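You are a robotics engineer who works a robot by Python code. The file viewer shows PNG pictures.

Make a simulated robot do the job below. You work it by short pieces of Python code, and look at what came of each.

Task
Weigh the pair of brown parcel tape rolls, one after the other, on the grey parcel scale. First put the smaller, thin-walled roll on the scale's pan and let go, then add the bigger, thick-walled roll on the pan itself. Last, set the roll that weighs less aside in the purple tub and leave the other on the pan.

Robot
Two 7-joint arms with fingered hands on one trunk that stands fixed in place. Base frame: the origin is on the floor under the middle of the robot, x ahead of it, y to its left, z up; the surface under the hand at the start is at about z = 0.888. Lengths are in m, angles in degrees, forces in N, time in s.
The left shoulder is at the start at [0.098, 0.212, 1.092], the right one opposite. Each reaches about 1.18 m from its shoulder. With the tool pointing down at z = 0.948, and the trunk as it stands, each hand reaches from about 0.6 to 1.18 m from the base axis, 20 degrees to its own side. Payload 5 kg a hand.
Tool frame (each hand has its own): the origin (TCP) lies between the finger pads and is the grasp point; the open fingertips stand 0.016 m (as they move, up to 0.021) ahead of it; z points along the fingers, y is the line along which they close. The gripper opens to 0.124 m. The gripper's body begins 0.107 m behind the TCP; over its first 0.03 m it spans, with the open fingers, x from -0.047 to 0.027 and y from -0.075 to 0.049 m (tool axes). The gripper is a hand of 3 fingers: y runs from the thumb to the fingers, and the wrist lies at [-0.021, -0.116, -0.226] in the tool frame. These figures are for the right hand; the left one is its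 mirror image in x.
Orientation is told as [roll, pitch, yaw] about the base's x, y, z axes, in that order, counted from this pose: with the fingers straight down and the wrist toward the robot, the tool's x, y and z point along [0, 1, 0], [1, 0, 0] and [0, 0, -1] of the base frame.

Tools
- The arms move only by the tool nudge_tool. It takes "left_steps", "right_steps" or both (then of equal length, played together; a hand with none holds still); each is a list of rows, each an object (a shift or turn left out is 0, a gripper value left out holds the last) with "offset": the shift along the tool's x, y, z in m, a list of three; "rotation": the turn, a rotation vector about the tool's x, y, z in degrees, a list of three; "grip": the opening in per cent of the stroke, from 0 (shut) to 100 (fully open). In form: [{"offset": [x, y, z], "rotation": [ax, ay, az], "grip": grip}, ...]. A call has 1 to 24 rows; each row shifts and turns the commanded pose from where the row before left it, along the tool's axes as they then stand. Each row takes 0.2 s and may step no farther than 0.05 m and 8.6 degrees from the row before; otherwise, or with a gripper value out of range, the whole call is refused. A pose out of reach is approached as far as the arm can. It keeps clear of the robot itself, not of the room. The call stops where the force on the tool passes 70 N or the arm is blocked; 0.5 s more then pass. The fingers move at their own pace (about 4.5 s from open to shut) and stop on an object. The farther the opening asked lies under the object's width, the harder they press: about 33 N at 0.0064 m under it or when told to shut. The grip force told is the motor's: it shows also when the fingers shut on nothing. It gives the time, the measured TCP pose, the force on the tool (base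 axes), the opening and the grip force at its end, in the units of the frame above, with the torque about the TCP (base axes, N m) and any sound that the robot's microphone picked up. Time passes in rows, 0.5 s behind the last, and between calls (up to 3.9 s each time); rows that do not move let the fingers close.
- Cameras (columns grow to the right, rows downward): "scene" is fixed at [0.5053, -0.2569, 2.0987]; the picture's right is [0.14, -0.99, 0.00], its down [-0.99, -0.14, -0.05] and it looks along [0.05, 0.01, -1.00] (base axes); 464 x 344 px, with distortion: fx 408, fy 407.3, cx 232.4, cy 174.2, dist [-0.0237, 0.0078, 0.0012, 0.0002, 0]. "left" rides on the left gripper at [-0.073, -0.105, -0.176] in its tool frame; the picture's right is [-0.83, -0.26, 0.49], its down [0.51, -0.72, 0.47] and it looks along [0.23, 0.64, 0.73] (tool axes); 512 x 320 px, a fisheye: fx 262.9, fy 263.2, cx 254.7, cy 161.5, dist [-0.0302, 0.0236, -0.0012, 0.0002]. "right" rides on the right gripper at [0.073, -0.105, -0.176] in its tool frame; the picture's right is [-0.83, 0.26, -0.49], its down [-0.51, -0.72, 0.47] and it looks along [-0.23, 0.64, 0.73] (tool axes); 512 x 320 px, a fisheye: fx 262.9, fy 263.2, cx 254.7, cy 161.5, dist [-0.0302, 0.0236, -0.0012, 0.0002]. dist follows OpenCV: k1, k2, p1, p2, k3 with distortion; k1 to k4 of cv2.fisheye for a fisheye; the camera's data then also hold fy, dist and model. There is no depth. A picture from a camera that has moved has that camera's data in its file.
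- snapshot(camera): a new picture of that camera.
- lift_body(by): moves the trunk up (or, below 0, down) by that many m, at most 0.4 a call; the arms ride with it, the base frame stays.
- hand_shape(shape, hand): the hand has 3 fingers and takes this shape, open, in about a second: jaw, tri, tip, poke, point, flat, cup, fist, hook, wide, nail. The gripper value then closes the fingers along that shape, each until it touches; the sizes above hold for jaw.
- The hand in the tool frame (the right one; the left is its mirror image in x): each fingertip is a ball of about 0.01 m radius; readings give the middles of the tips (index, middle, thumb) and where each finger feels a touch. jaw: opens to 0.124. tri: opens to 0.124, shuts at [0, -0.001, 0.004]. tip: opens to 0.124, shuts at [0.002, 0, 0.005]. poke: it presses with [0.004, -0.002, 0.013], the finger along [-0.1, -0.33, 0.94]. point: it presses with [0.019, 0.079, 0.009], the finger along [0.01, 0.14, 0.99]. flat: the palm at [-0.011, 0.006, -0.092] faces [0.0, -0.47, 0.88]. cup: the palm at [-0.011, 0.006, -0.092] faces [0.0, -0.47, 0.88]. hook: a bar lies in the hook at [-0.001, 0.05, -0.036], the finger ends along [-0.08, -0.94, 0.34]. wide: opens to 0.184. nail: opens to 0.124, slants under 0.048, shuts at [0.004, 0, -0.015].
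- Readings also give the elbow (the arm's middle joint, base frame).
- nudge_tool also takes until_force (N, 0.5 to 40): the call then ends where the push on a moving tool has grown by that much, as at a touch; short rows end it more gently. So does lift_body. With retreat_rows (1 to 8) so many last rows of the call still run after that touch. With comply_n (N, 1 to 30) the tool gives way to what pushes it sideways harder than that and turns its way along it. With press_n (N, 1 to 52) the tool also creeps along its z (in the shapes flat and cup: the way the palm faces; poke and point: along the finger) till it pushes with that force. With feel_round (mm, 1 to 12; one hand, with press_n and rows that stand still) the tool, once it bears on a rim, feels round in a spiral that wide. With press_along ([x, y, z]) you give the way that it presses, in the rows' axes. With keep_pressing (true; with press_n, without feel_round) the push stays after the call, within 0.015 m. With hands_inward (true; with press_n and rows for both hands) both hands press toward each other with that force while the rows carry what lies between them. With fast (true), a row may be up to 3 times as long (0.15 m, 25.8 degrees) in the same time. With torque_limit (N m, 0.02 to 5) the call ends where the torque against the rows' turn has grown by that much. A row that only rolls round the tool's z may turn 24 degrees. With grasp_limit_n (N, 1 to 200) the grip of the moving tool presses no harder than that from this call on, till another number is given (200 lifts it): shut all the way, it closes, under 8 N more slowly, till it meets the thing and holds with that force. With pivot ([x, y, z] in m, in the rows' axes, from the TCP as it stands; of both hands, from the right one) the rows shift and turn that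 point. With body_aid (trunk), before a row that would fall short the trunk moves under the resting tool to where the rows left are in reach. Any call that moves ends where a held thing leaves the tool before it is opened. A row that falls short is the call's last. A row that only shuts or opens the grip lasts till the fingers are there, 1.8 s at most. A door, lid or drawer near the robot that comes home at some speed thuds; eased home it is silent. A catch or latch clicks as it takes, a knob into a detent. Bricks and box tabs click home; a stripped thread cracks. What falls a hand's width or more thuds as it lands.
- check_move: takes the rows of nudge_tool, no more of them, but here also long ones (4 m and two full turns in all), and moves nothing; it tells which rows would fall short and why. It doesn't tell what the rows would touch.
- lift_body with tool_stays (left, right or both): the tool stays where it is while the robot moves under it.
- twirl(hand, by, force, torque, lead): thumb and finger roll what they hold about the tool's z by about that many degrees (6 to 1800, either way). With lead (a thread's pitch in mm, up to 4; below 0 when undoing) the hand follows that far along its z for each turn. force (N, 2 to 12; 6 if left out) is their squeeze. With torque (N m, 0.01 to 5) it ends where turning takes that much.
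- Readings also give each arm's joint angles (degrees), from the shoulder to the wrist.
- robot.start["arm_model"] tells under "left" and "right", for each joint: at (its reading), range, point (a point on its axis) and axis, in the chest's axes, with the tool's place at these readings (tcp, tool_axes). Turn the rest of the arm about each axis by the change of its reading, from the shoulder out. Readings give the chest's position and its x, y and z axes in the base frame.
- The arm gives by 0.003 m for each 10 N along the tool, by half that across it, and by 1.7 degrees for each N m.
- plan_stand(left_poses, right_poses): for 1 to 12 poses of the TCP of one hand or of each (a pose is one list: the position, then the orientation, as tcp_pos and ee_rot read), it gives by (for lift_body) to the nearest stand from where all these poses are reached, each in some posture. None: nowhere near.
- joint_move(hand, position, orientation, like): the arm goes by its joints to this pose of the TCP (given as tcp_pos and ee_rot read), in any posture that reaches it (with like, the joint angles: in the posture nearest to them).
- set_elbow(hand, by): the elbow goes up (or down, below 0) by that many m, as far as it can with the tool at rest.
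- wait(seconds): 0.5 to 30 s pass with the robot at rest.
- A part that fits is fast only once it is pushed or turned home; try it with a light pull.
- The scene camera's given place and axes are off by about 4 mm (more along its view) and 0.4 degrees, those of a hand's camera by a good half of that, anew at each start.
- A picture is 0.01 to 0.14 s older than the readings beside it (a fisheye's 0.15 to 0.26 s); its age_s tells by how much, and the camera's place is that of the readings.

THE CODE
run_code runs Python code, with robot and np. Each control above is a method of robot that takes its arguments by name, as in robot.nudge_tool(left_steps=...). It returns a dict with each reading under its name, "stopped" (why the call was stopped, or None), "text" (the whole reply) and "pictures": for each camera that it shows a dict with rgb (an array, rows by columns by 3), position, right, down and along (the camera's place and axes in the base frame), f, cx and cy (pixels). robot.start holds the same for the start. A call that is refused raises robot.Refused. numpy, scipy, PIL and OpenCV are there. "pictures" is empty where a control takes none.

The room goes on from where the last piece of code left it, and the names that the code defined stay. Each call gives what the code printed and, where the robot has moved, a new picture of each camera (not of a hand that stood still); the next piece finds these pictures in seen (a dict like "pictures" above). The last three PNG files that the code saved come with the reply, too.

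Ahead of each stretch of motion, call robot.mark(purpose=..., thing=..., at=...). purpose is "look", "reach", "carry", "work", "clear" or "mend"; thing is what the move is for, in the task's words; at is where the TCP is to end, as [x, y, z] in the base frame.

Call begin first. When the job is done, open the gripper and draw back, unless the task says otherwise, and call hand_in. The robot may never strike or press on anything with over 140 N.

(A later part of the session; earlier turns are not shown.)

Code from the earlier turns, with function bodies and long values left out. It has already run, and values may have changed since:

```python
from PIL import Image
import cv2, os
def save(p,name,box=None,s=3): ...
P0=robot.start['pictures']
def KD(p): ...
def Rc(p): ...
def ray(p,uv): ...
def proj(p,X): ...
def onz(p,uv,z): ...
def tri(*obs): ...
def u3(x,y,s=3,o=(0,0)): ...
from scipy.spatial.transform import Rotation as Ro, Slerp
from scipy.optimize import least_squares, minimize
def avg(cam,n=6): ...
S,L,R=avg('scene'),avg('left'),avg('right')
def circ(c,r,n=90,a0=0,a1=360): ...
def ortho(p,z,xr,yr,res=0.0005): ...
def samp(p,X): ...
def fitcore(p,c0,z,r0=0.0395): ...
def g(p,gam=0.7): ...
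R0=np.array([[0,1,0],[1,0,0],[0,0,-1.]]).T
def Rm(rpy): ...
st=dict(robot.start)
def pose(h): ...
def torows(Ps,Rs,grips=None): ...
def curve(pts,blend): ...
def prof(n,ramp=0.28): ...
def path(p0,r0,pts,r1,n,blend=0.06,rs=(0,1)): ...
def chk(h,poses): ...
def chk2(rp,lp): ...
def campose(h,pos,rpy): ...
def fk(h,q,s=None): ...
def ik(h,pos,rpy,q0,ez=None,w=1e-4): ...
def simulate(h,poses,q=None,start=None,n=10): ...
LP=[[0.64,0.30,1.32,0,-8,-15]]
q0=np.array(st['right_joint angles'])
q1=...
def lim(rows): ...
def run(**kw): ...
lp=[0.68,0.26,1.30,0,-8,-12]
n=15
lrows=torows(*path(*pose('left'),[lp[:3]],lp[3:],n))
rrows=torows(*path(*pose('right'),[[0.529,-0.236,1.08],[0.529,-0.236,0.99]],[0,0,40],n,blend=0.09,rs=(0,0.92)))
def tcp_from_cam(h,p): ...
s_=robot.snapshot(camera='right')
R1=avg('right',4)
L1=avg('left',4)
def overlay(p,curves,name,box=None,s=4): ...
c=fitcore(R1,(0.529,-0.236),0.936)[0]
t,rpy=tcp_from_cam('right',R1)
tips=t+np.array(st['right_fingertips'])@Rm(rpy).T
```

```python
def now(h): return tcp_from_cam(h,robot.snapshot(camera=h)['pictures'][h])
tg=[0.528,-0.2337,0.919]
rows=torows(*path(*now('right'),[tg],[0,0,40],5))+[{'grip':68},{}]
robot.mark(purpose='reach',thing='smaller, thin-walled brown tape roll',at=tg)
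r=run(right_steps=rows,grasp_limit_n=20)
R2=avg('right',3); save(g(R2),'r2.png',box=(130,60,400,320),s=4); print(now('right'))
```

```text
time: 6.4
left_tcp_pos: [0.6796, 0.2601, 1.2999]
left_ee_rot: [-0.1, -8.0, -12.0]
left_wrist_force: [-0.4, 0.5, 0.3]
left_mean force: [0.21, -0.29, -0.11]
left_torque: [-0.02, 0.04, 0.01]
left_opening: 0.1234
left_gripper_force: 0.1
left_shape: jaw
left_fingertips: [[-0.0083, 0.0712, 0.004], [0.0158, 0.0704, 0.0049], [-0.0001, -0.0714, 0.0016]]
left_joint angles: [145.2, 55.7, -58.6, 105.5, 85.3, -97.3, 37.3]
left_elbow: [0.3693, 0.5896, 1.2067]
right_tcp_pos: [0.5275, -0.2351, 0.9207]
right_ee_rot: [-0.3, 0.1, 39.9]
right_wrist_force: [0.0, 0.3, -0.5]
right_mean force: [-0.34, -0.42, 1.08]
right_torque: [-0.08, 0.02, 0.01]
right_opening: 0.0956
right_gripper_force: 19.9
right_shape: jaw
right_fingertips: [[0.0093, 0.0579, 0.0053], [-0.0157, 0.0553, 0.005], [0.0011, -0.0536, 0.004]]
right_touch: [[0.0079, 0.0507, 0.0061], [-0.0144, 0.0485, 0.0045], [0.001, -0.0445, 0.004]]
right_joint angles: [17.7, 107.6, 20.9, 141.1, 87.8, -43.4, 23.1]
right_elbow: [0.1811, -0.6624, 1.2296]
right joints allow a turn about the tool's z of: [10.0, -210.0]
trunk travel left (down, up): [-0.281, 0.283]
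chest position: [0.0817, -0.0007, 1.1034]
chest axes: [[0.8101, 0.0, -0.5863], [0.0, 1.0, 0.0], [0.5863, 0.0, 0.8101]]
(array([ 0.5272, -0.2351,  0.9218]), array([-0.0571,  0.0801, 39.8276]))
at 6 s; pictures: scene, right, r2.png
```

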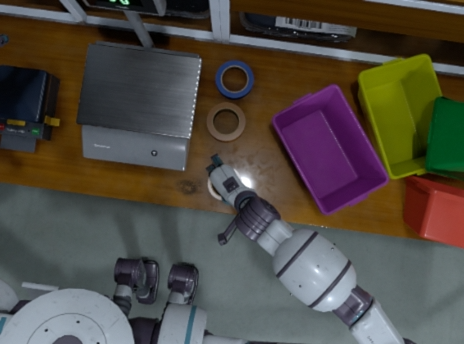

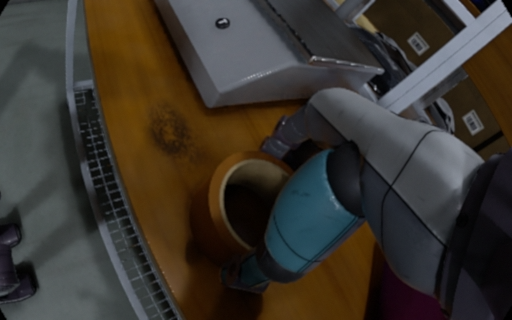

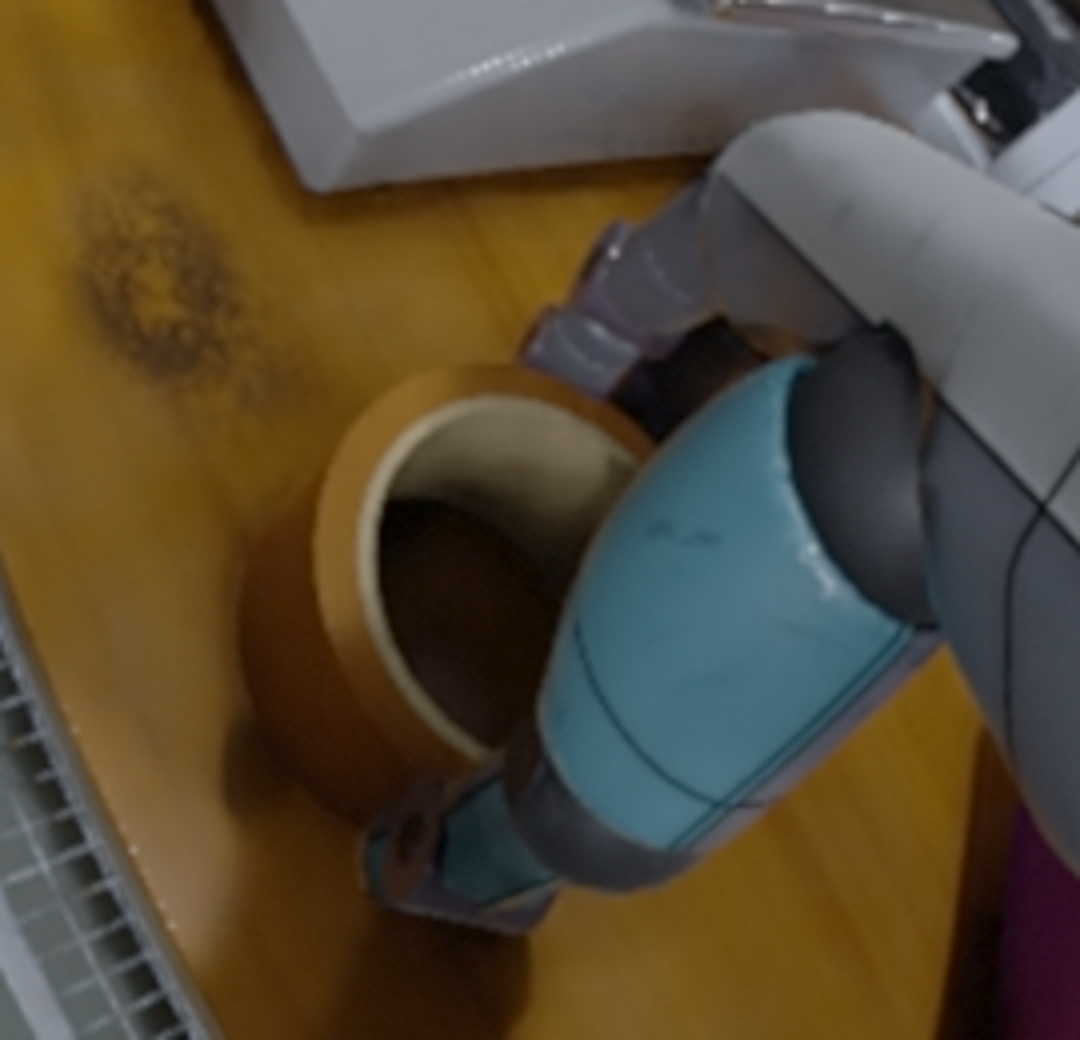

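```python
def c3(T):
    T=np.array(T)[:,:2]; A=np.c_[2*T,np.ones(len(T))]; s=np.linalg.lstsq(A,(T**2).sum(1),rcond=None)[0]; return s[:2],np.sqrt(s[2]+s[:2]@s[:2])
cc,rr=c3(st['right_touch']); t,rpy=now('right'); print(cc,rr,t+Rm(rpy)@np.r_[cc,0],c3(st['right_fingertips']))
for z in (0.93,0.933,0.936): print(z,fitcore(R2,(0.528,-0.234),z,0.039))
tg=[0.788,-0.058,1.037]
rows=torows(*path(t,rpy,[[0.532,-0.232,1.085],[tg[0],tg[1],1.085],tg],[0,0,35],16,blend=[0.09,0.06],rs=(0.15,0.85)))
print(lim(rows)); tx=robot.check_move(right_steps=rows)['text']; print(tx)
if tx.startswith('every'):
    robot.mark(purpose='carry',thing='smaller, thin-walled roll onto the scale\'s pan',at=[0.788,-0.058,1.024])
    r=run(right_steps=rows)
    R3,L3=avg('right',3),avg('left',3); save(g(R3),'r3.png',s=3); save(g(L3),'l3.png',box=(256,0,512,320),s=4); print(now('right'))
```

```text
[0.0013 0.0033] 0.04782825713255882 [ 0.529  -0.2319  0.9217] (array([0.0024, 0.0024]), np.float64(0.055968936468493095))
0.93 (array([ 0.536 , -0.2317,  0.0413]), np.float64(29.1))
0.933 (array([ 0.533, -0.231,  0.04 ]), np.float64(29.2))
0.936 (array([ 0.5305, -0.2313,  0.0393]), np.float64(29.4))
(np.float64(0.0405), np.float64(0.6))
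every row is in reach
right fingertips at the last pose, as now bent (base frame): [[0.83, -0.017, 1.03], [0.842, -0.039, 1.031], [0.743, -0.088, 1.032]]
time: 10.1
left_tcp_pos: [0.6797, 0.2596, 1.3]
left_ee_rot: [-0.1, -8.0, -12.0]
left_wrist_force: [-0.1, -0.6, 0.5]
left_torque: [-0.01, -0.01, 0.01]
left_opening: 0.1234
left_gripper_force: 0.2
left_shape: jaw
left_fingertips: [[-0.0083, 0.0712, 0.004], [0.0158, 0.0704, 0.0049], [-0.0001, -0.0714, 0.0016]]
left_joint angles: [145.2, 55.7, -58.5, 105.4, 85.3, -97.4, 37.3]
left_elbow: [0.3693, 0.589, 1.2051]
right_tcp_pos: [0.7868, -0.0585, 1.0366]
right_ee_rot: [0.0, 0.1, 35.1]
right_wrist_force: [-0.5, -0.3, -1.0]
right_torque: [0.0, -0.03, -0.03]
right_opening: 0.0939
right_gripper_force: 20.2
right_shape: jaw
right_fingertips: [[0.0082, 0.0576, 0.0065], [-0.0157, 0.0553, 0.005], [0.0005, -0.0524, 0.0037]]
right_touch: [[0.0086, 0.0515, 0.0058], [-0.0141, 0.0486, 0.0049], [0.0013, -0.0446, 0.0039]]
right_joint angles: [-15.7, 142.6, 59.3, 102.2, 102.3, -45.4, 26.7]
right_elbow: [0.4205, -0.4808, 1.3207]
right joints allow a turn about the tool's z of: [50.0, -70.0]
trunk travel left (down, up): [-0.281, 0.283]
chest position: [0.0813, 0.0002, 1.1026]
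chest axes: [[0.8097, 0.0001, -0.5868], [0.0, 1.0, 0.0001], [0.5868, -0.0001, 0.8097]]
(array([ 0.7866, -0.0578,  1.0354]), array([ 0.1517,  0.096 , 35.0816]))
at 10 s; pictures: scene, right, r3.png, l3.png
```

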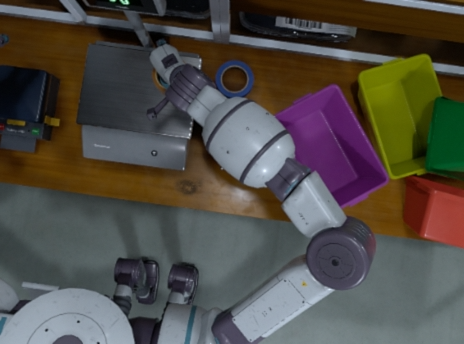

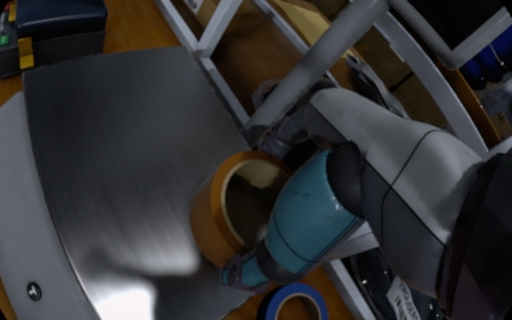

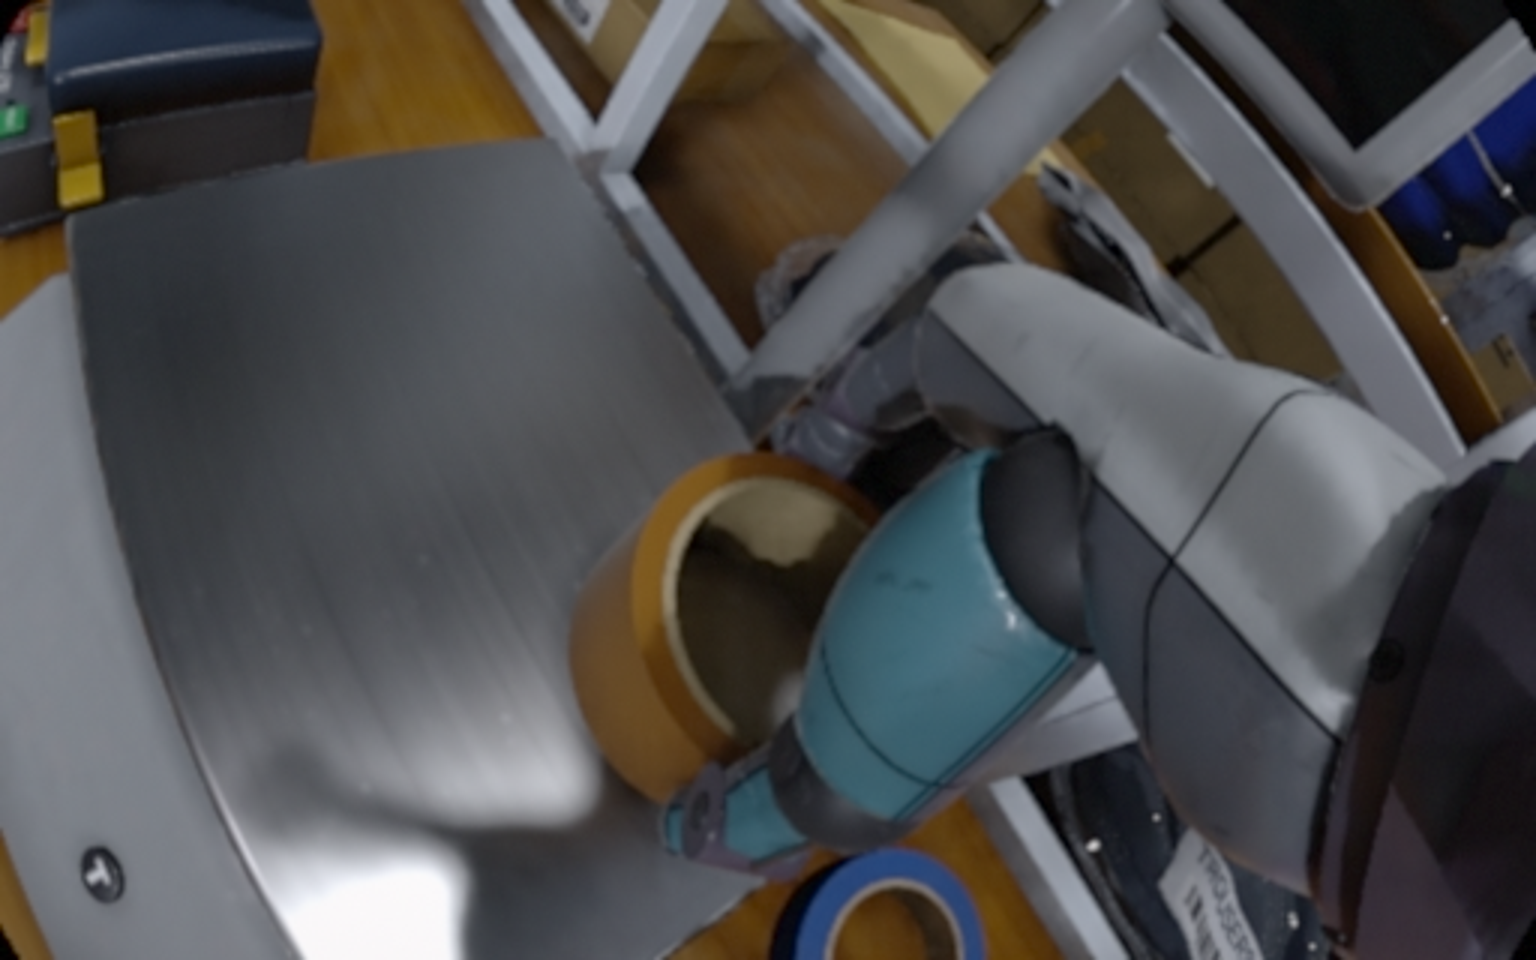

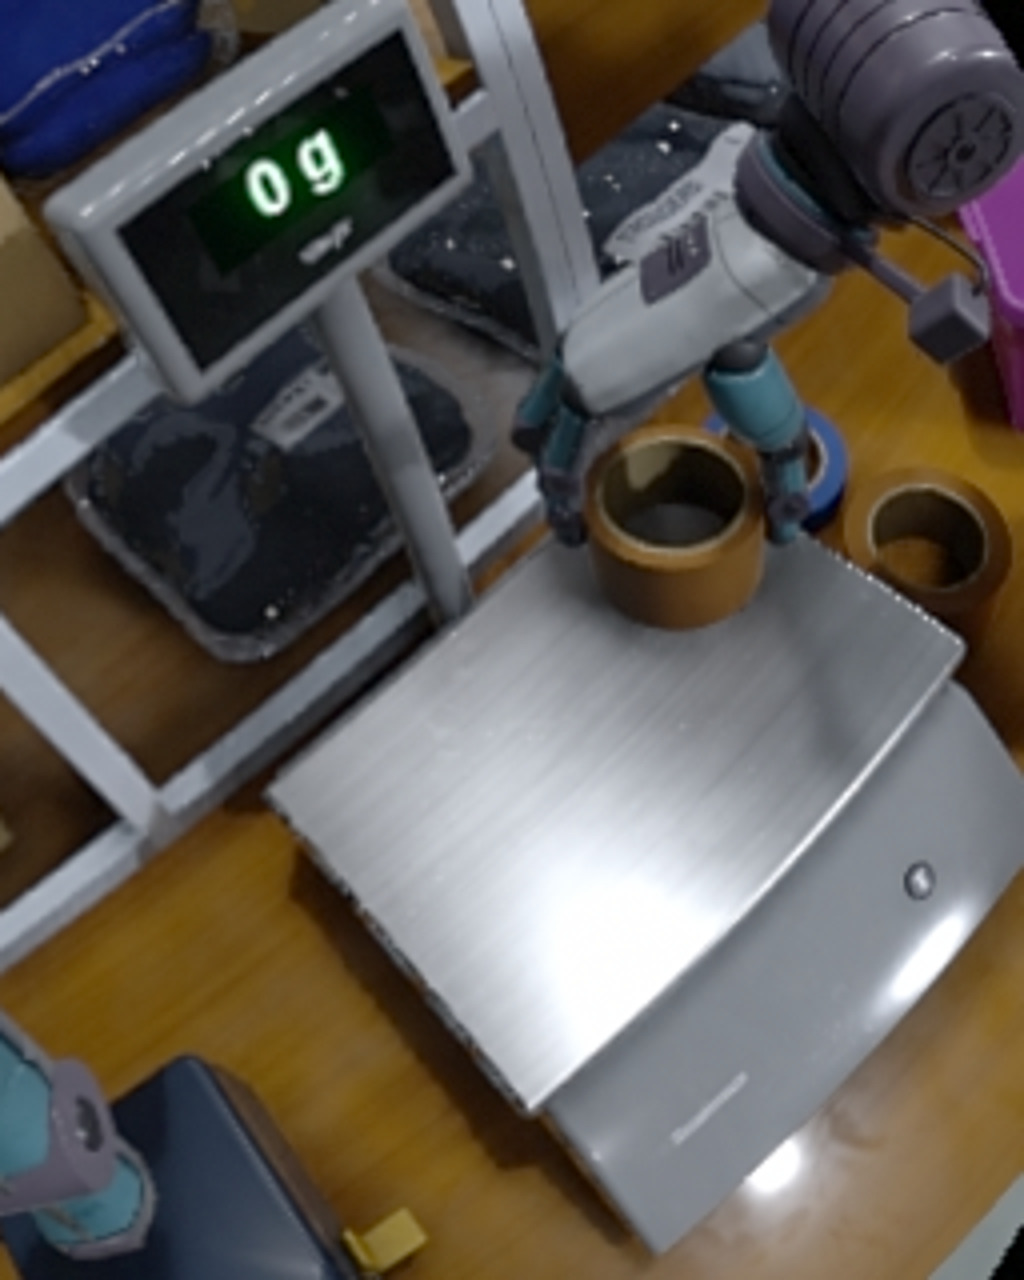

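```python
print('pan right edge',onz(R3,u3(668,957),0.99),onz(R3,u3(750,888),0.99),'front',onz(R3,u3(300,955),0.99),onz(R3,u3(180,730),0.99),onz(R3,u3(72,218),0.99))
rows=[{'offset':[0,0,d]} for d in [0.004,0.003]+[0.0015]*9]
r=run(right_steps=rows,until_force=2.5)
L4=avg('left',2); save(g(L4),'l4.png',box=(256,0,512,200),s=4); print(now('right'))
```

```text
pan right edge [ 0.7286 -0.1213  0.99  ] [ 0.7637 -0.1196  0.99  ] front [ 0.6401 -0.0682  0.99  ] [ 0.638  -0.0023  0.99  ] [0.6414 0.1918 0.99  ]
time: 11.8
left_tcp_pos: [0.6798, 0.2598, 1.2998]
left_ee_rot: [-0.2, -8.0, -12.0]
left_wrist_force: [-0.4, 0.4, -0.1]
left_torque: [-0.02, -0.03, 0.01]
left_opening: 0.1234
left_gripper_force: 0.1
left_shape: jaw
left_fingertips: [[-0.0083, 0.0712, 0.004], [0.0158, 0.0704, 0.0049], [-0.0001, -0.0714, 0.0016]]
left_joint angles: [145.2, 55.7, -58.5, 105.5, 85.2, -97.3, 37.3]
left_elbow: [0.3693, 0.589, 1.2051]
right_tcp_pos: [0.7874, -0.0591, 1.0266]
right_ee_rot: [-0.1, 0.1, 35.1]
right_wrist_force: [0.7, 1.1, -0.1]
right_torque: [0.01, -0.01, 0.01]
right_opening: 0.0937
right_gripper_force: 20.0
right_shape: jaw
right_fingertips: [[0.0082, 0.0576, 0.0065], [-0.0157, 0.0553, 0.005], [0.0005, -0.0524, 0.0037]]
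right_touch: [[0.0079, 0.0513, 0.0057], [-0.0142, 0.0489, 0.0046], [0.0012, -0.0446, 0.0041]]
right_joint angles: [-18.7, 141.5, 62.5, 102.7, 99.1, -47.2, 28.0]
right_elbow: [0.4285, -0.4868, 1.3043]
right joints allow a turn about the tool's z of: [50.0, -70.0]
trunk travel left (down, up): [-0.28, 0.283]
chest position: [0.0811, 0.0003, 1.1031]
chest axes: [[0.81, 0.0, -0.5864], [0.0, 1.0, 0.0], [0.5864, 0.0, 0.81]]
stopped in row 6 (right hand): the force on the tool changed by as much as was asked; the commanded pose now lies on the row's line, as far along as the tool got
(array([ 0.7865, -0.0579,  1.0273]), array([ 0.1005,  0.1788, 35.1003]))
at 12 s; pictures: scene, right, l4.png
```

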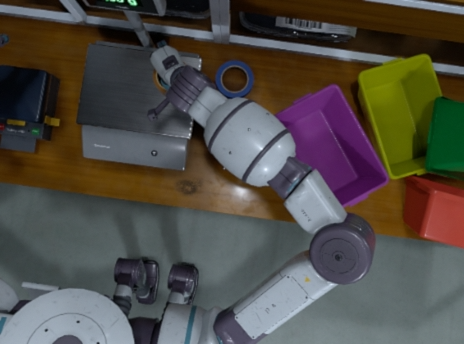

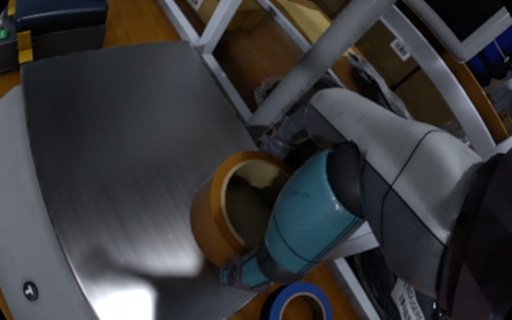

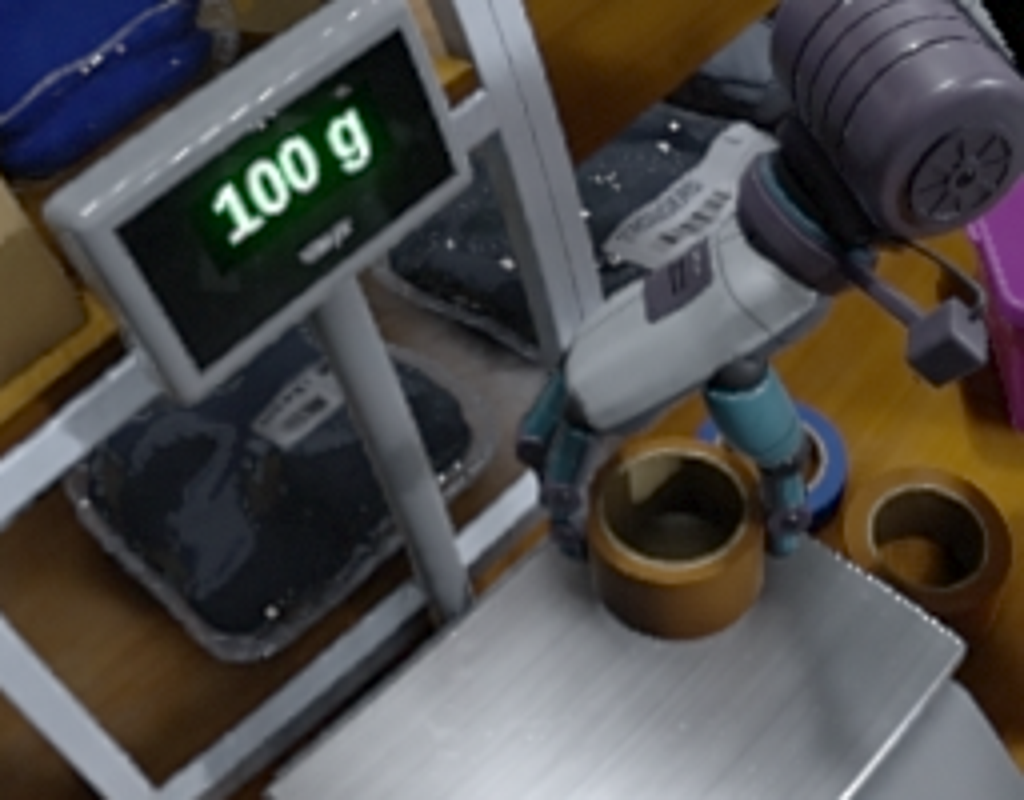

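```python
t,rpy=now('right'); small_pose=(t.copy(),rpy.copy()); cc,rr=c3(st['right_touch']); small_c=t+Rm(rpy)@np.r_[cc,0]; print(small_c)
up=t+[0,0,0.05]
robot.mark(purpose='clear',thing='smaller, thin-walled roll on the pan',at=up.round(3).tolist())
r=run(right_steps=[{'grip':100}]+torows(*path(t,rpy,[up],rpy,4)))
L5=avg('left',3); R5=avg('right',3); save(g(L5),'l5.png',box=(256,0,512,200),s=4); print(now('right'))
print(fitcore(R5,small_c,1.041,0.039),fitcore(L5,small_c,1.041))
```

```text
[ 0.7883 -0.0543  1.0273]
time: 14.5
left_tcp_pos: [0.6798, 0.26, 1.2998]
left_ee_rot: [-0.2, -8.0, -12.0]
left_wrist_force: [-0.1, 0.5, 0.4]
left_torque: [0.01, 0.01, 0.0]
left_opening: 0.1234
left_gripper_force: 0.1
left_shape: jaw
left_fingertips: [[-0.0083, 0.0712, 0.004], [0.0158, 0.0704, 0.0049], [-0.0001, -0.0714, 0.0016]]
left_joint angles: [145.2, 55.7, -58.6, 105.5, 85.2, -97.3, 37.3]
left_elbow: [0.3693, 0.589, 1.2051]
right_tcp_pos: [0.7889, -0.0569, 1.0757]
right_ee_rot: [-0.1, 0.1, 35.1]
right_wrist_force: [0.2, -0.4, -0.4]
right_torque: [0.01, -0.03, -0.04]
right_opening: 0.1228
right_gripper_force: 0.0
right_shape: jaw
right_fingertips: [[0.0084, 0.0658, 0.0052], [-0.0152, 0.0718, 0.0054], [-0.0001, -0.0724, 0.0017]]
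right_joint angles: [-16.3, 142.1, 64.4, 100.0, 103.8, -50.7, 24.9]
right_elbow: [0.4222, -0.4815, 1.3227]
right joints allow a turn about the tool's z of: [50.0, -60.0]
trunk travel left (down, up): [-0.28, 0.283]
chest position: [0.0811, 0.0004, 1.1031]
chest axes: [[0.81, -0.0001, -0.5864], [0.0, 1.0, -0.0001], [0.5864, 0.0001, 0.81]]
(array([ 0.7869, -0.0564,  1.0743]), array([ 0.0558,  0.1794, 35.1991]))
(array([ 0.7873, -0.0559,  0.0386]), np.float64(29.8)) (array([ 0.7896, -0.0591,  0.0394]), np.float64(46.9))
at 15 s; pictures: scene, right, l5.png
```

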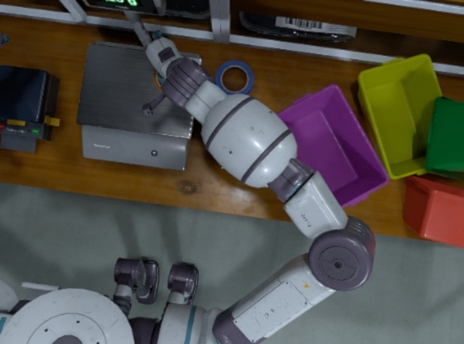

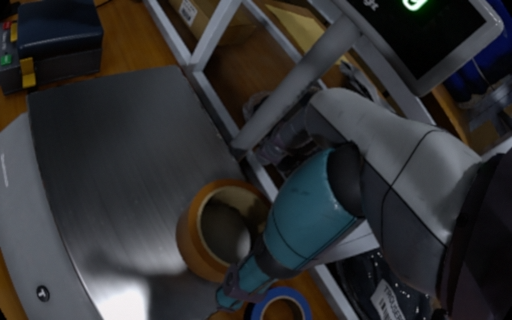

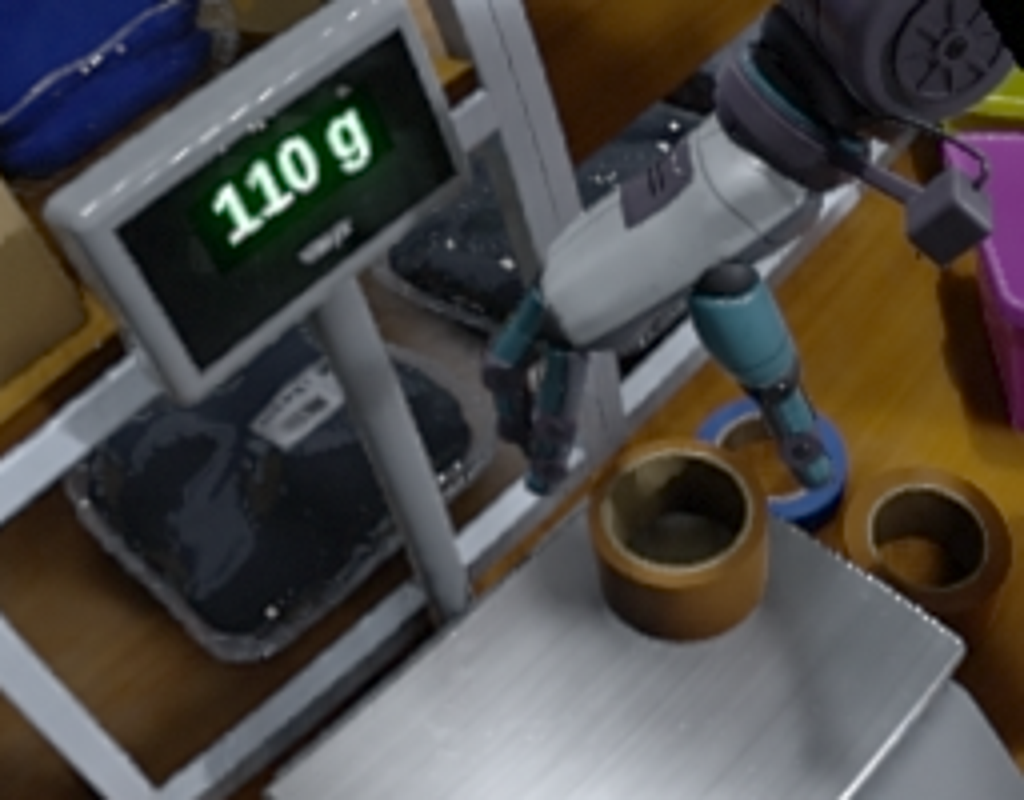

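```python
t,rpy=now('right')
tg=[0.709,-0.2115,0.972]
rows=torows(*path(t,rpy,[[tg[0],tg[1],1.095],tg],[0,0,32],11,blend=[0.075],rs=(0,0.7)))
print(lim(rows)); tx=robot.check_move(right_steps=rows)['text']; print(tx)
if tx.startswith('every'):
    robot.mark(purpose='reach',thing='bigger, thick-walled brown tape roll',at=[0.709,-0.212,0.922])
    r=run(right_steps=rows)
    R6,L6=avg('right',4),avg('left',3); save(g(R6),'r6.png',s=3); save(g(L6),'l6.png',box=(256,0,512,200),s=4); print(now('right'))
    for z in (0.933,0.936): print(fitcore(R6,(0.709,-0.212),z,0.039))
```

```text
(np.float64(0.0335), np.float64(0.58))
every row is in reach
right fingertips at the last pose, as now bent (base frame): [[0.761, -0.171, 0.969], [0.778, -0.188, 0.969], [0.648, -0.251, 0.972]]
time: 17.2
left_tcp_pos: [0.6796, 0.26, 1.3]
left_ee_rot: [-0.1, -8.0, -12.0]
left_wrist_force: [0.4, 0.8, -0.5]
left_torque: [-0.02, 0.03, 0.02]
left_opening: 0.1234
left_gripper_force: 0.2
left_shape: jaw
left_fingertips: [[-0.0083, 0.0712, 0.004], [0.0158, 0.0704, 0.0049], [-0.0001, -0.0714, 0.0016]]
left_joint angles: [145.1, 55.8, -58.5, 105.5, 85.2, -97.3, 37.3]
left_elbow: [0.3679, 0.5902, 1.2071]
right_tcp_pos: [0.7097, -0.2122, 0.9734]
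right_ee_rot: [0.2, 0.0, 31.9]
right_wrist_force: [-1.3, 0.5, -0.2]
right_torque: [0.0, -0.03, 0.01]
right_opening: 0.1228
right_gripper_force: 0.1
right_shape: jaw
right_fingertips: [[0.0084, 0.0658, 0.0052], [-0.0152, 0.0718, 0.0054], [-0.0001, -0.0724, 0.0017]]
right_joint angles: [-15.0, 120.1, 56.2, 117.2, 92.3, -48.1, 25.2]
right_elbow: [0.3175, -0.6094, 1.2436]
right joints allow a turn about the tool's z of: [140.0, -170.0]
trunk travel left (down, up): [-0.28, 0.283]
chest position: [0.0812, 0.0001, 1.104]
chest axes: [[0.8105, 0.0, -0.5858], [0.0, 1.0, 0.0], [0.5858, 0.0, 0.8105]]
(array([ 0.7075, -0.2115,  0.9735]), array([ 0.4329,  0.0092, 31.9731]))
(array([ 0.7076, -0.2108,  0.0394]), np.float64(29.7))
(array([ 0.7059, -0.2107,  0.0389]), np.float64(29.8))
at 17 s; pictures: scene, right, r6.png, l6.png
```

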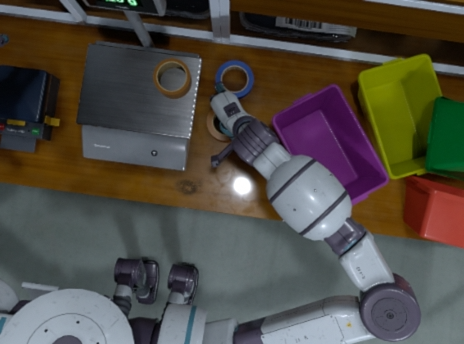

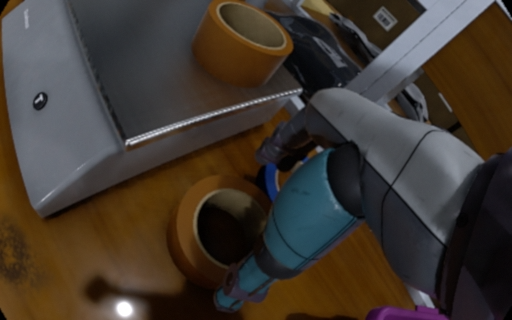

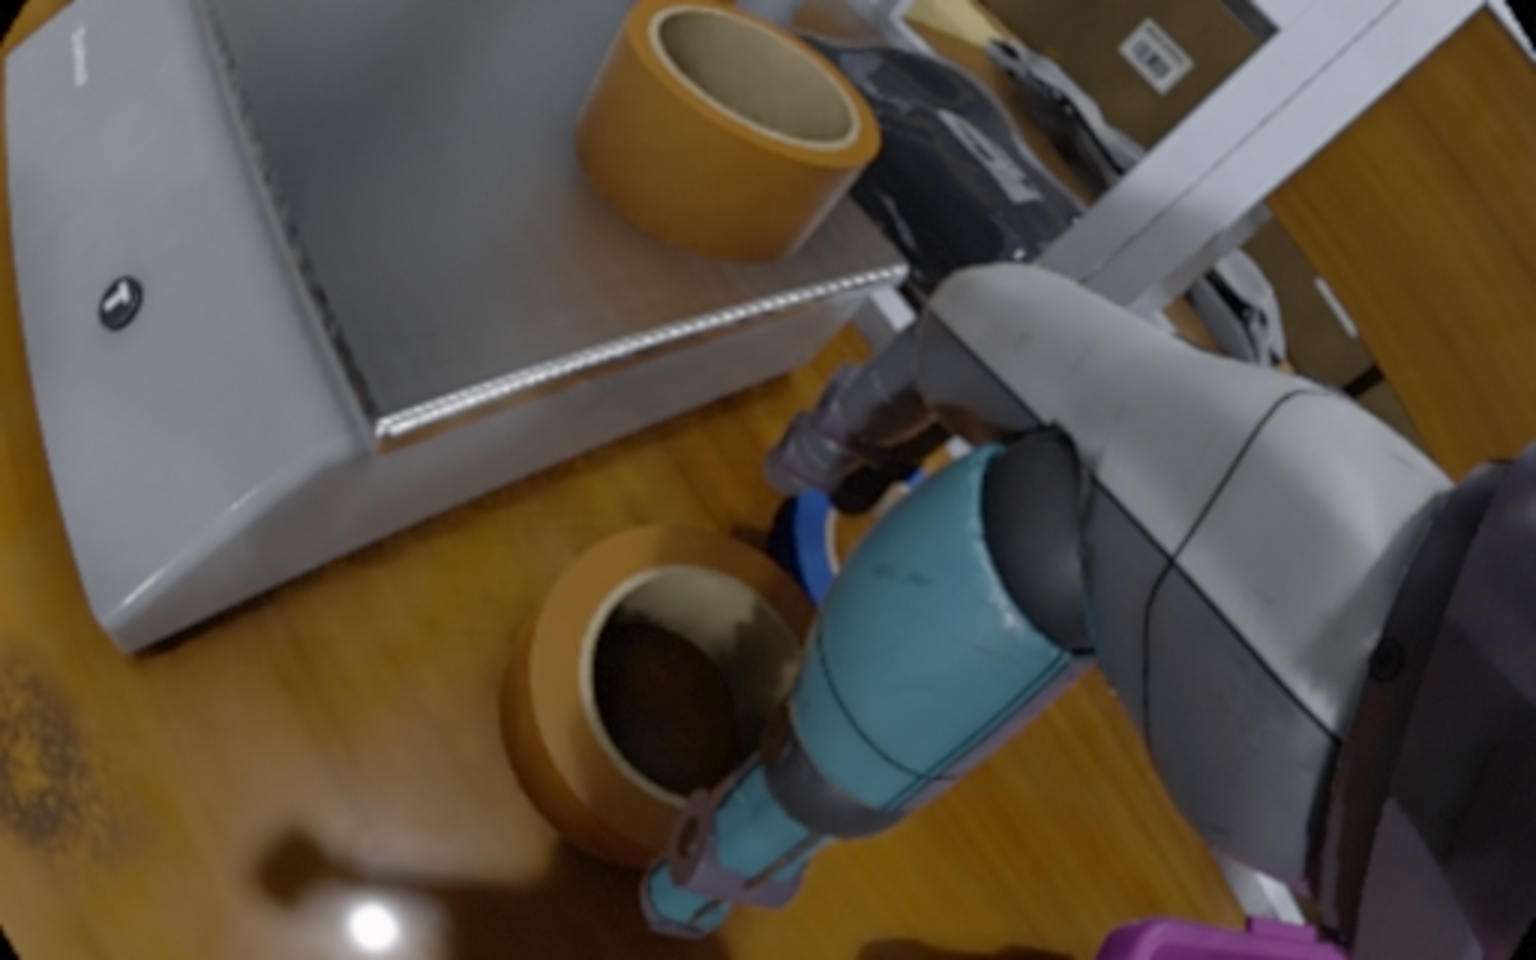

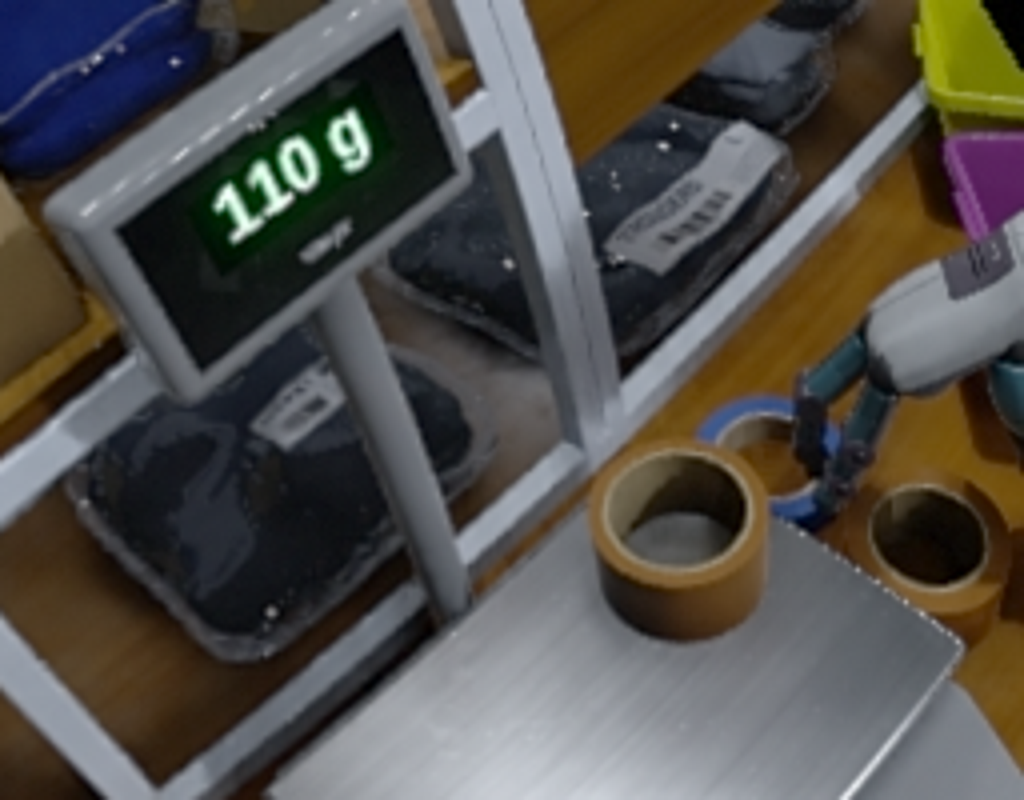

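```python
tg=[0.709,-0.2098,0.9215]
rows=torows(*path(*now('right'),[tg],[0,0,32],5))+[{'grip':79},{}]
r=run(right_steps=rows,grasp_limit_n=24)
R7=avg('right',3); save(g(R7),'r7.png',box=(110,40,400,320),s=4); print(now('right'))
```

```text
time: 19.7
left_tcp_pos: [0.6796, 0.26, 1.2999]
left_ee_rot: [-0.2, -8.0, -12.0]
left_wrist_force: [-0.1, -1.1, 0.1]
left_mean force: [-0.18, 0.21, -0.06]
left_torque: [-0.01, 0.01, -0.01]
left_opening: 0.1234
left_gripper_force: 0.0
left_shape: jaw
left_fingertips: [[-0.0083, 0.0712, 0.004], [0.0158, 0.0704, 0.0049], [-0.0001, -0.0714, 0.0016]]
left_joint angles: [145.1, 55.7, -58.5, 105.5, 85.2, -97.3, 37.3]
left_elbow: [0.3679, 0.5902, 1.2071]
right_tcp_pos: [0.7123, -0.2104, 0.9221]
right_ee_rot: [-0.4, -0.7, 31.9]
right_wrist_force: [0.3, -0.4, 2.4]
right_mean force: [-0.11, 0.19, 2.04]
right_torque: [0.16, -0.19, -0.02]
right_opening: 0.1124
right_gripper_force: 9.0
right_shape: jaw
right_fingertips: [[0.009, 0.0663, 0.0053], [-0.0147, 0.0641, 0.0045], [0.0, -0.0708, 0.0027]]
right_touch: [[0.0089, 0.0509, -0.0129], -, [0.0019, -0.0588, -0.0139]]
right_joint angles: [-19.1, 120.1, 54.6, 118.5, 84.9, -44.1, 29.1]
right_elbow: [0.3265, -0.6137, 1.2271]
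right joints allow a turn about the tool's z of: [140.0, -190.0]
trunk travel left (down, up): [-0.28, 0.283]
chest position: [0.0813, 0.0002, 1.1035]
chest axes: [[0.8102, -0.0001, -0.5861], [0.0, 1.0, -0.0001], [0.5861, 0.0001, 0.8102]]
(array([ 0.7125, -0.2115,  0.9219]), array([-0.348 , -0.6548, 31.9122]))
at 20 s; pictures: scene, right, r7.png
```

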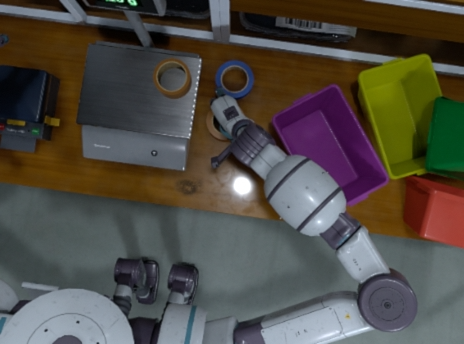

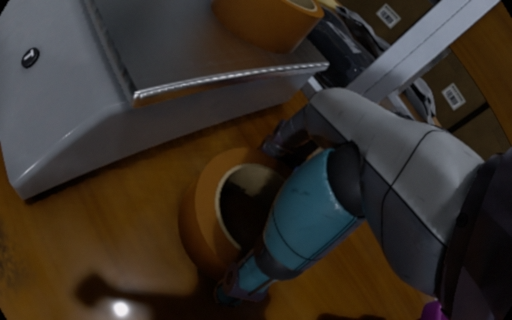

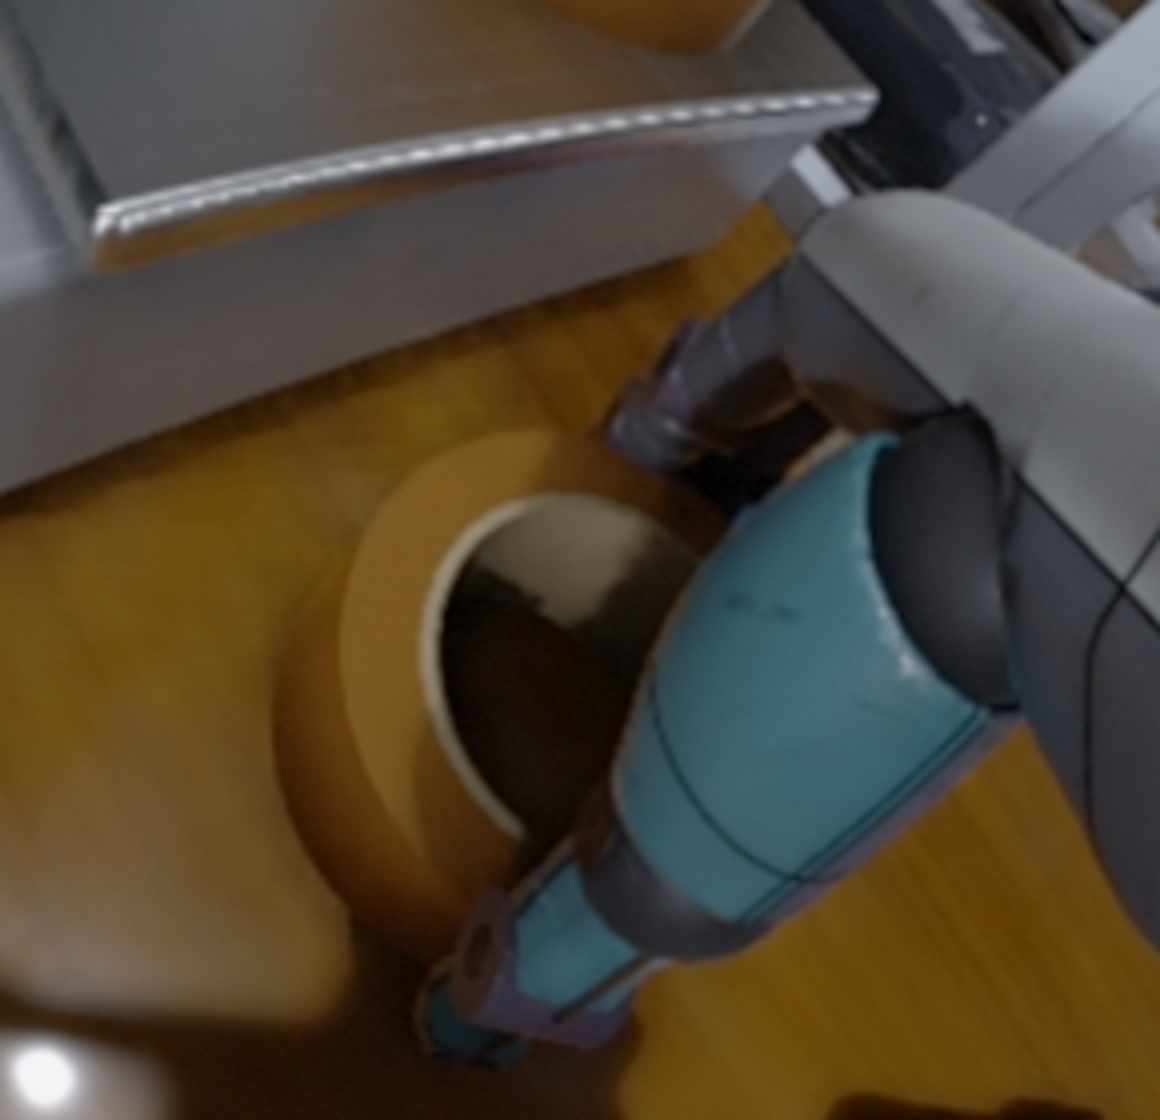

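```python
def show(r):
    st.update(r); print('\n'.join(l for l in r['text'].split('\n') if not l.startswith(('left','chest','trunk'))))
def run(**kw):
    r=robot.nudge_tool(**kw); show(r); return r
show(robot.wait(seconds=0.5))
R8=avg('right',3); print(now('right'), fitcore(R8,(0.709,-0.212),0.936,0.039))
```

```text
time: 20.2
right_tcp_pos: [0.7109, -0.2107, 0.9223]
right_ee_rot: [-0.4, -0.4, 31.9]
right_wrist_force: [-0.8, -0.5, 2.9]
right_mean force: [-0.63, 0.06, 2.78]
right_torque: [-0.13, 0.26, 0.02]
right_opening: 0.1123
right_gripper_force: 13.3
right_shape: jaw
right_fingertips: [[0.0094, 0.0673, 0.0054], [-0.0148, 0.0607, 0.0053], [-0.0008, -0.0679, 0.0038]]
right_touch: [[0.0094, 0.0543, -0.0124], [-0.0126, 0.0533, 0.0056], [0.0019, -0.0558, -0.0136]]
right_joint angles: [-19.1, 120.1, 54.6, 118.4, 85.2, -44.3, 28.9]
right_elbow: [0.3265, -0.6137, 1.2271]
(array([ 0.7112, -0.2112,  0.9229]), array([-0.2385, -0.3409, 31.9203])) (array([ 0.7073, -0.2086,  0.0371]), np.float64(25.0))
at 20 s; pictures: scene
```

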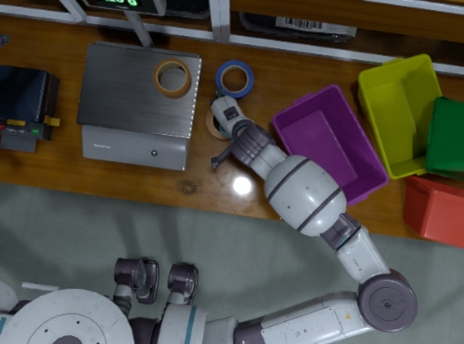

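```python
robot.mark(purpose='carry',thing='bigger, thick-walled roll onto the scale\'s pan',at=[0.712,0.047,1.027])
r=run(right_steps=[{},{},{'offset':[0,0,-0.003]},{'offset':[0,0,-0.008]},{'offset':[0,0,-0.009]}])
R9=avg('right',3); save(g(R9),'r9.png',box=(110,40,400,320),s=4); print(now('right'))
```

```text
time: 21.7
right_tcp_pos: [0.7106, -0.2132, 0.9408]
right_ee_rot: [-0.4, -0.4, 32.0]
right_wrist_force: [-0.2, 0.2, -1.8]
right_torque: [0.0, -0.01, 0.0]
right_opening: 0.1077
right_gripper_force: 24.4
right_shape: jaw
right_fingertips: [[0.0077, 0.0623, 0.0056], [-0.0155, 0.0602, 0.0048], [-0.0002, -0.0626, 0.0037]]
right_touch: [[0.0079, 0.056, -0.0031], [-0.0143, 0.0527, 0.0041], [0.0007, -0.0558, -0.0023]]
right_joint angles: [-17.4, 120.1, 55.1, 118.1, 87.5, -45.7, 27.6]
right_elbow: [0.3205, -0.6113, 1.2338]
right joints allow a turn about the tool's z of: [140.0, -180.0]
(array([ 0.7116, -0.2127,  0.9405]), array([-0.2465, -0.2843, 31.8822]))
at 22 s; pictures: scene, right, r9.png
```

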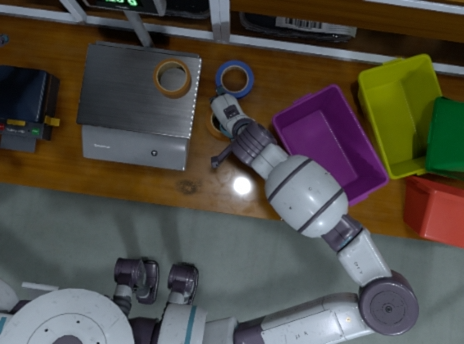

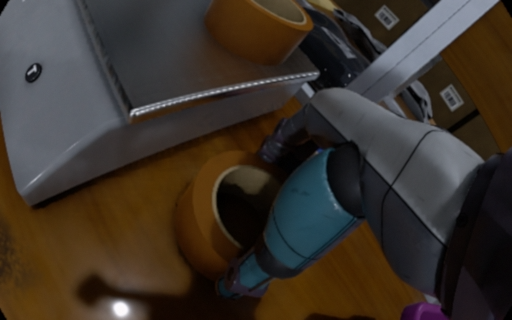

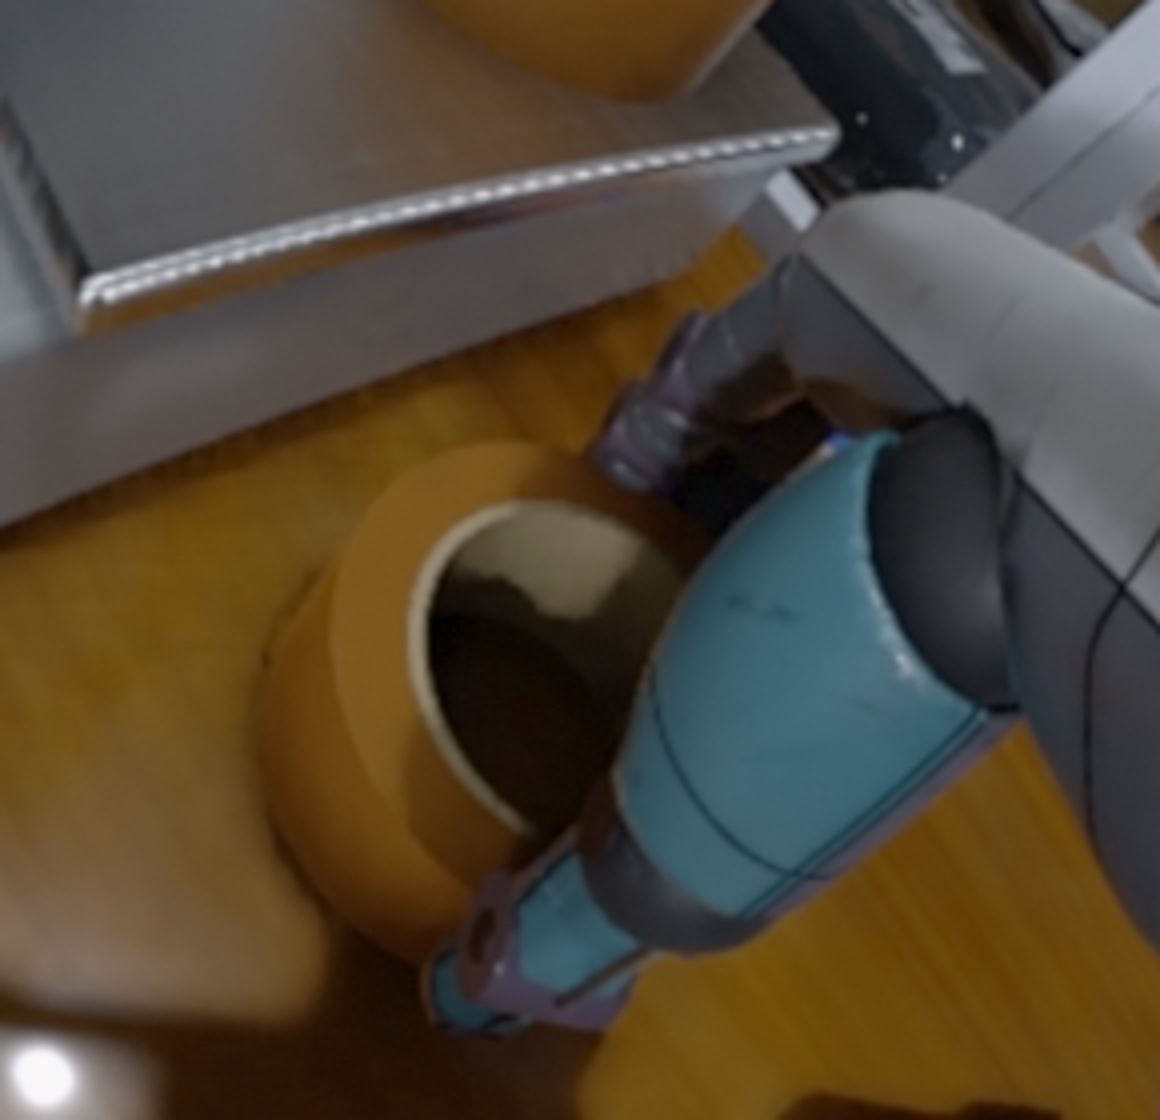

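```python
def intool(p):
    t,rpy=tcp_from_cam('right',p); Rr=Rm(rpy); q=dict(p); q['position']=Rr.T@(p['position']-t)
    for k in ('right','down','along'): q[k]=Rr.T@p[k]
    return q
def ring(v,r,dz=0,a0=-50,a1=115,n=80):
    X=circ((0,0,dz),r,n,a0,a1); return X@Ro.from_rotvec(np.radians([v[3],v[4],0])).as_matrix().T+np.array(v[:3])/1000
def fitheld(p,ro,tilt=True):
    q=intool(p)
    def sc(v):
        v=np.r_[v,0,0][:5]
        f=lambda r,dz=0,**k:np.log(samp(q,ring(v,r,dz,**k))[0]+8)
        s=np.mean((2*f(0.0393)-f(0.0368)-f(0.0418))[:,1:])
        s+=0.7*np.mean(np.clip(np.linalg.norm(f(ro-.001)-f(ro+.001),axis=1),0,.5))
        s+=0.7*np.mean(np.clip(np.linalg.norm(f(ro-.0012,.048,a0=-85,a1=10)-f(ro+.0012,.048,a0=-85,a1=10),axis=1),0,.5))
        return -s
    n=5 if tilt else 3; best=None
    for z in (-16,-12,-8,-4):
        for y in (-4,0,3):
            x0=np.array([0,y,z,0,0.])[:n]; r=minimize(sc,x0,method='Nelder-Mead',options=dict(initial_simplex=x0+np.r_[np.zeros((1,n)),2*np.eye(n)],xatol=.05,fatol=1e-4))
            if best is None or r.fun<best.fun: best=r
    return best.x.round(1),round(-best.fun,3)
R9b=avg('right',4)
for nm,p,ro in (('small',R2,.0485),('big0',R7,.0555),('big1',R8,.0555),('big2',R9,.0555),('big2b',R9b,.0555)):
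    print(nm,fitheld(p,ro,False),fitheld(p,ro))
v=fitheld(R9b,.0555)[0]
overlay(intool(R9b),[ring(v,.0555,0,0,360),ring(v,.0393,0,0,360),ring(v,.0555,.048,0,360)],'ov.png',(160,120,320,320),5)
```

```text
small (array([  0. ,   2.6, -18.5]), np.float64(1.95)) (array([ -0.2,   3. , -17.2,  -1.2,   1.7]), np.float64(1.987))
big0 (array([  0.7,   0.1, -14.2]), np.float64(1.951)) (array([  1.2,  -1.4, -16. ,   1. ,   1.3]), np.float64(2.026))
big1 (array([  0.3,  -1.6, -14. ]), np.float64(1.936)) (array([  1. ,  -3.3, -16.3,   1.6,   1.1]), np.float64(2.042))
big2 (array([-1.1, 14.1,  8.5]), np.float64(1.435)) (array([  4.2,  -3.4, -17.1,   7.9,   1. ]), np.float64(1.89))
big2b (array([-1.1, 14.1,  8.5]), np.float64(1.428)) (array([  4.2,  -3.4, -17.1,   7.9,   1. ]), np.float64(1.886))
at 22 s; pictures: ov.png
```

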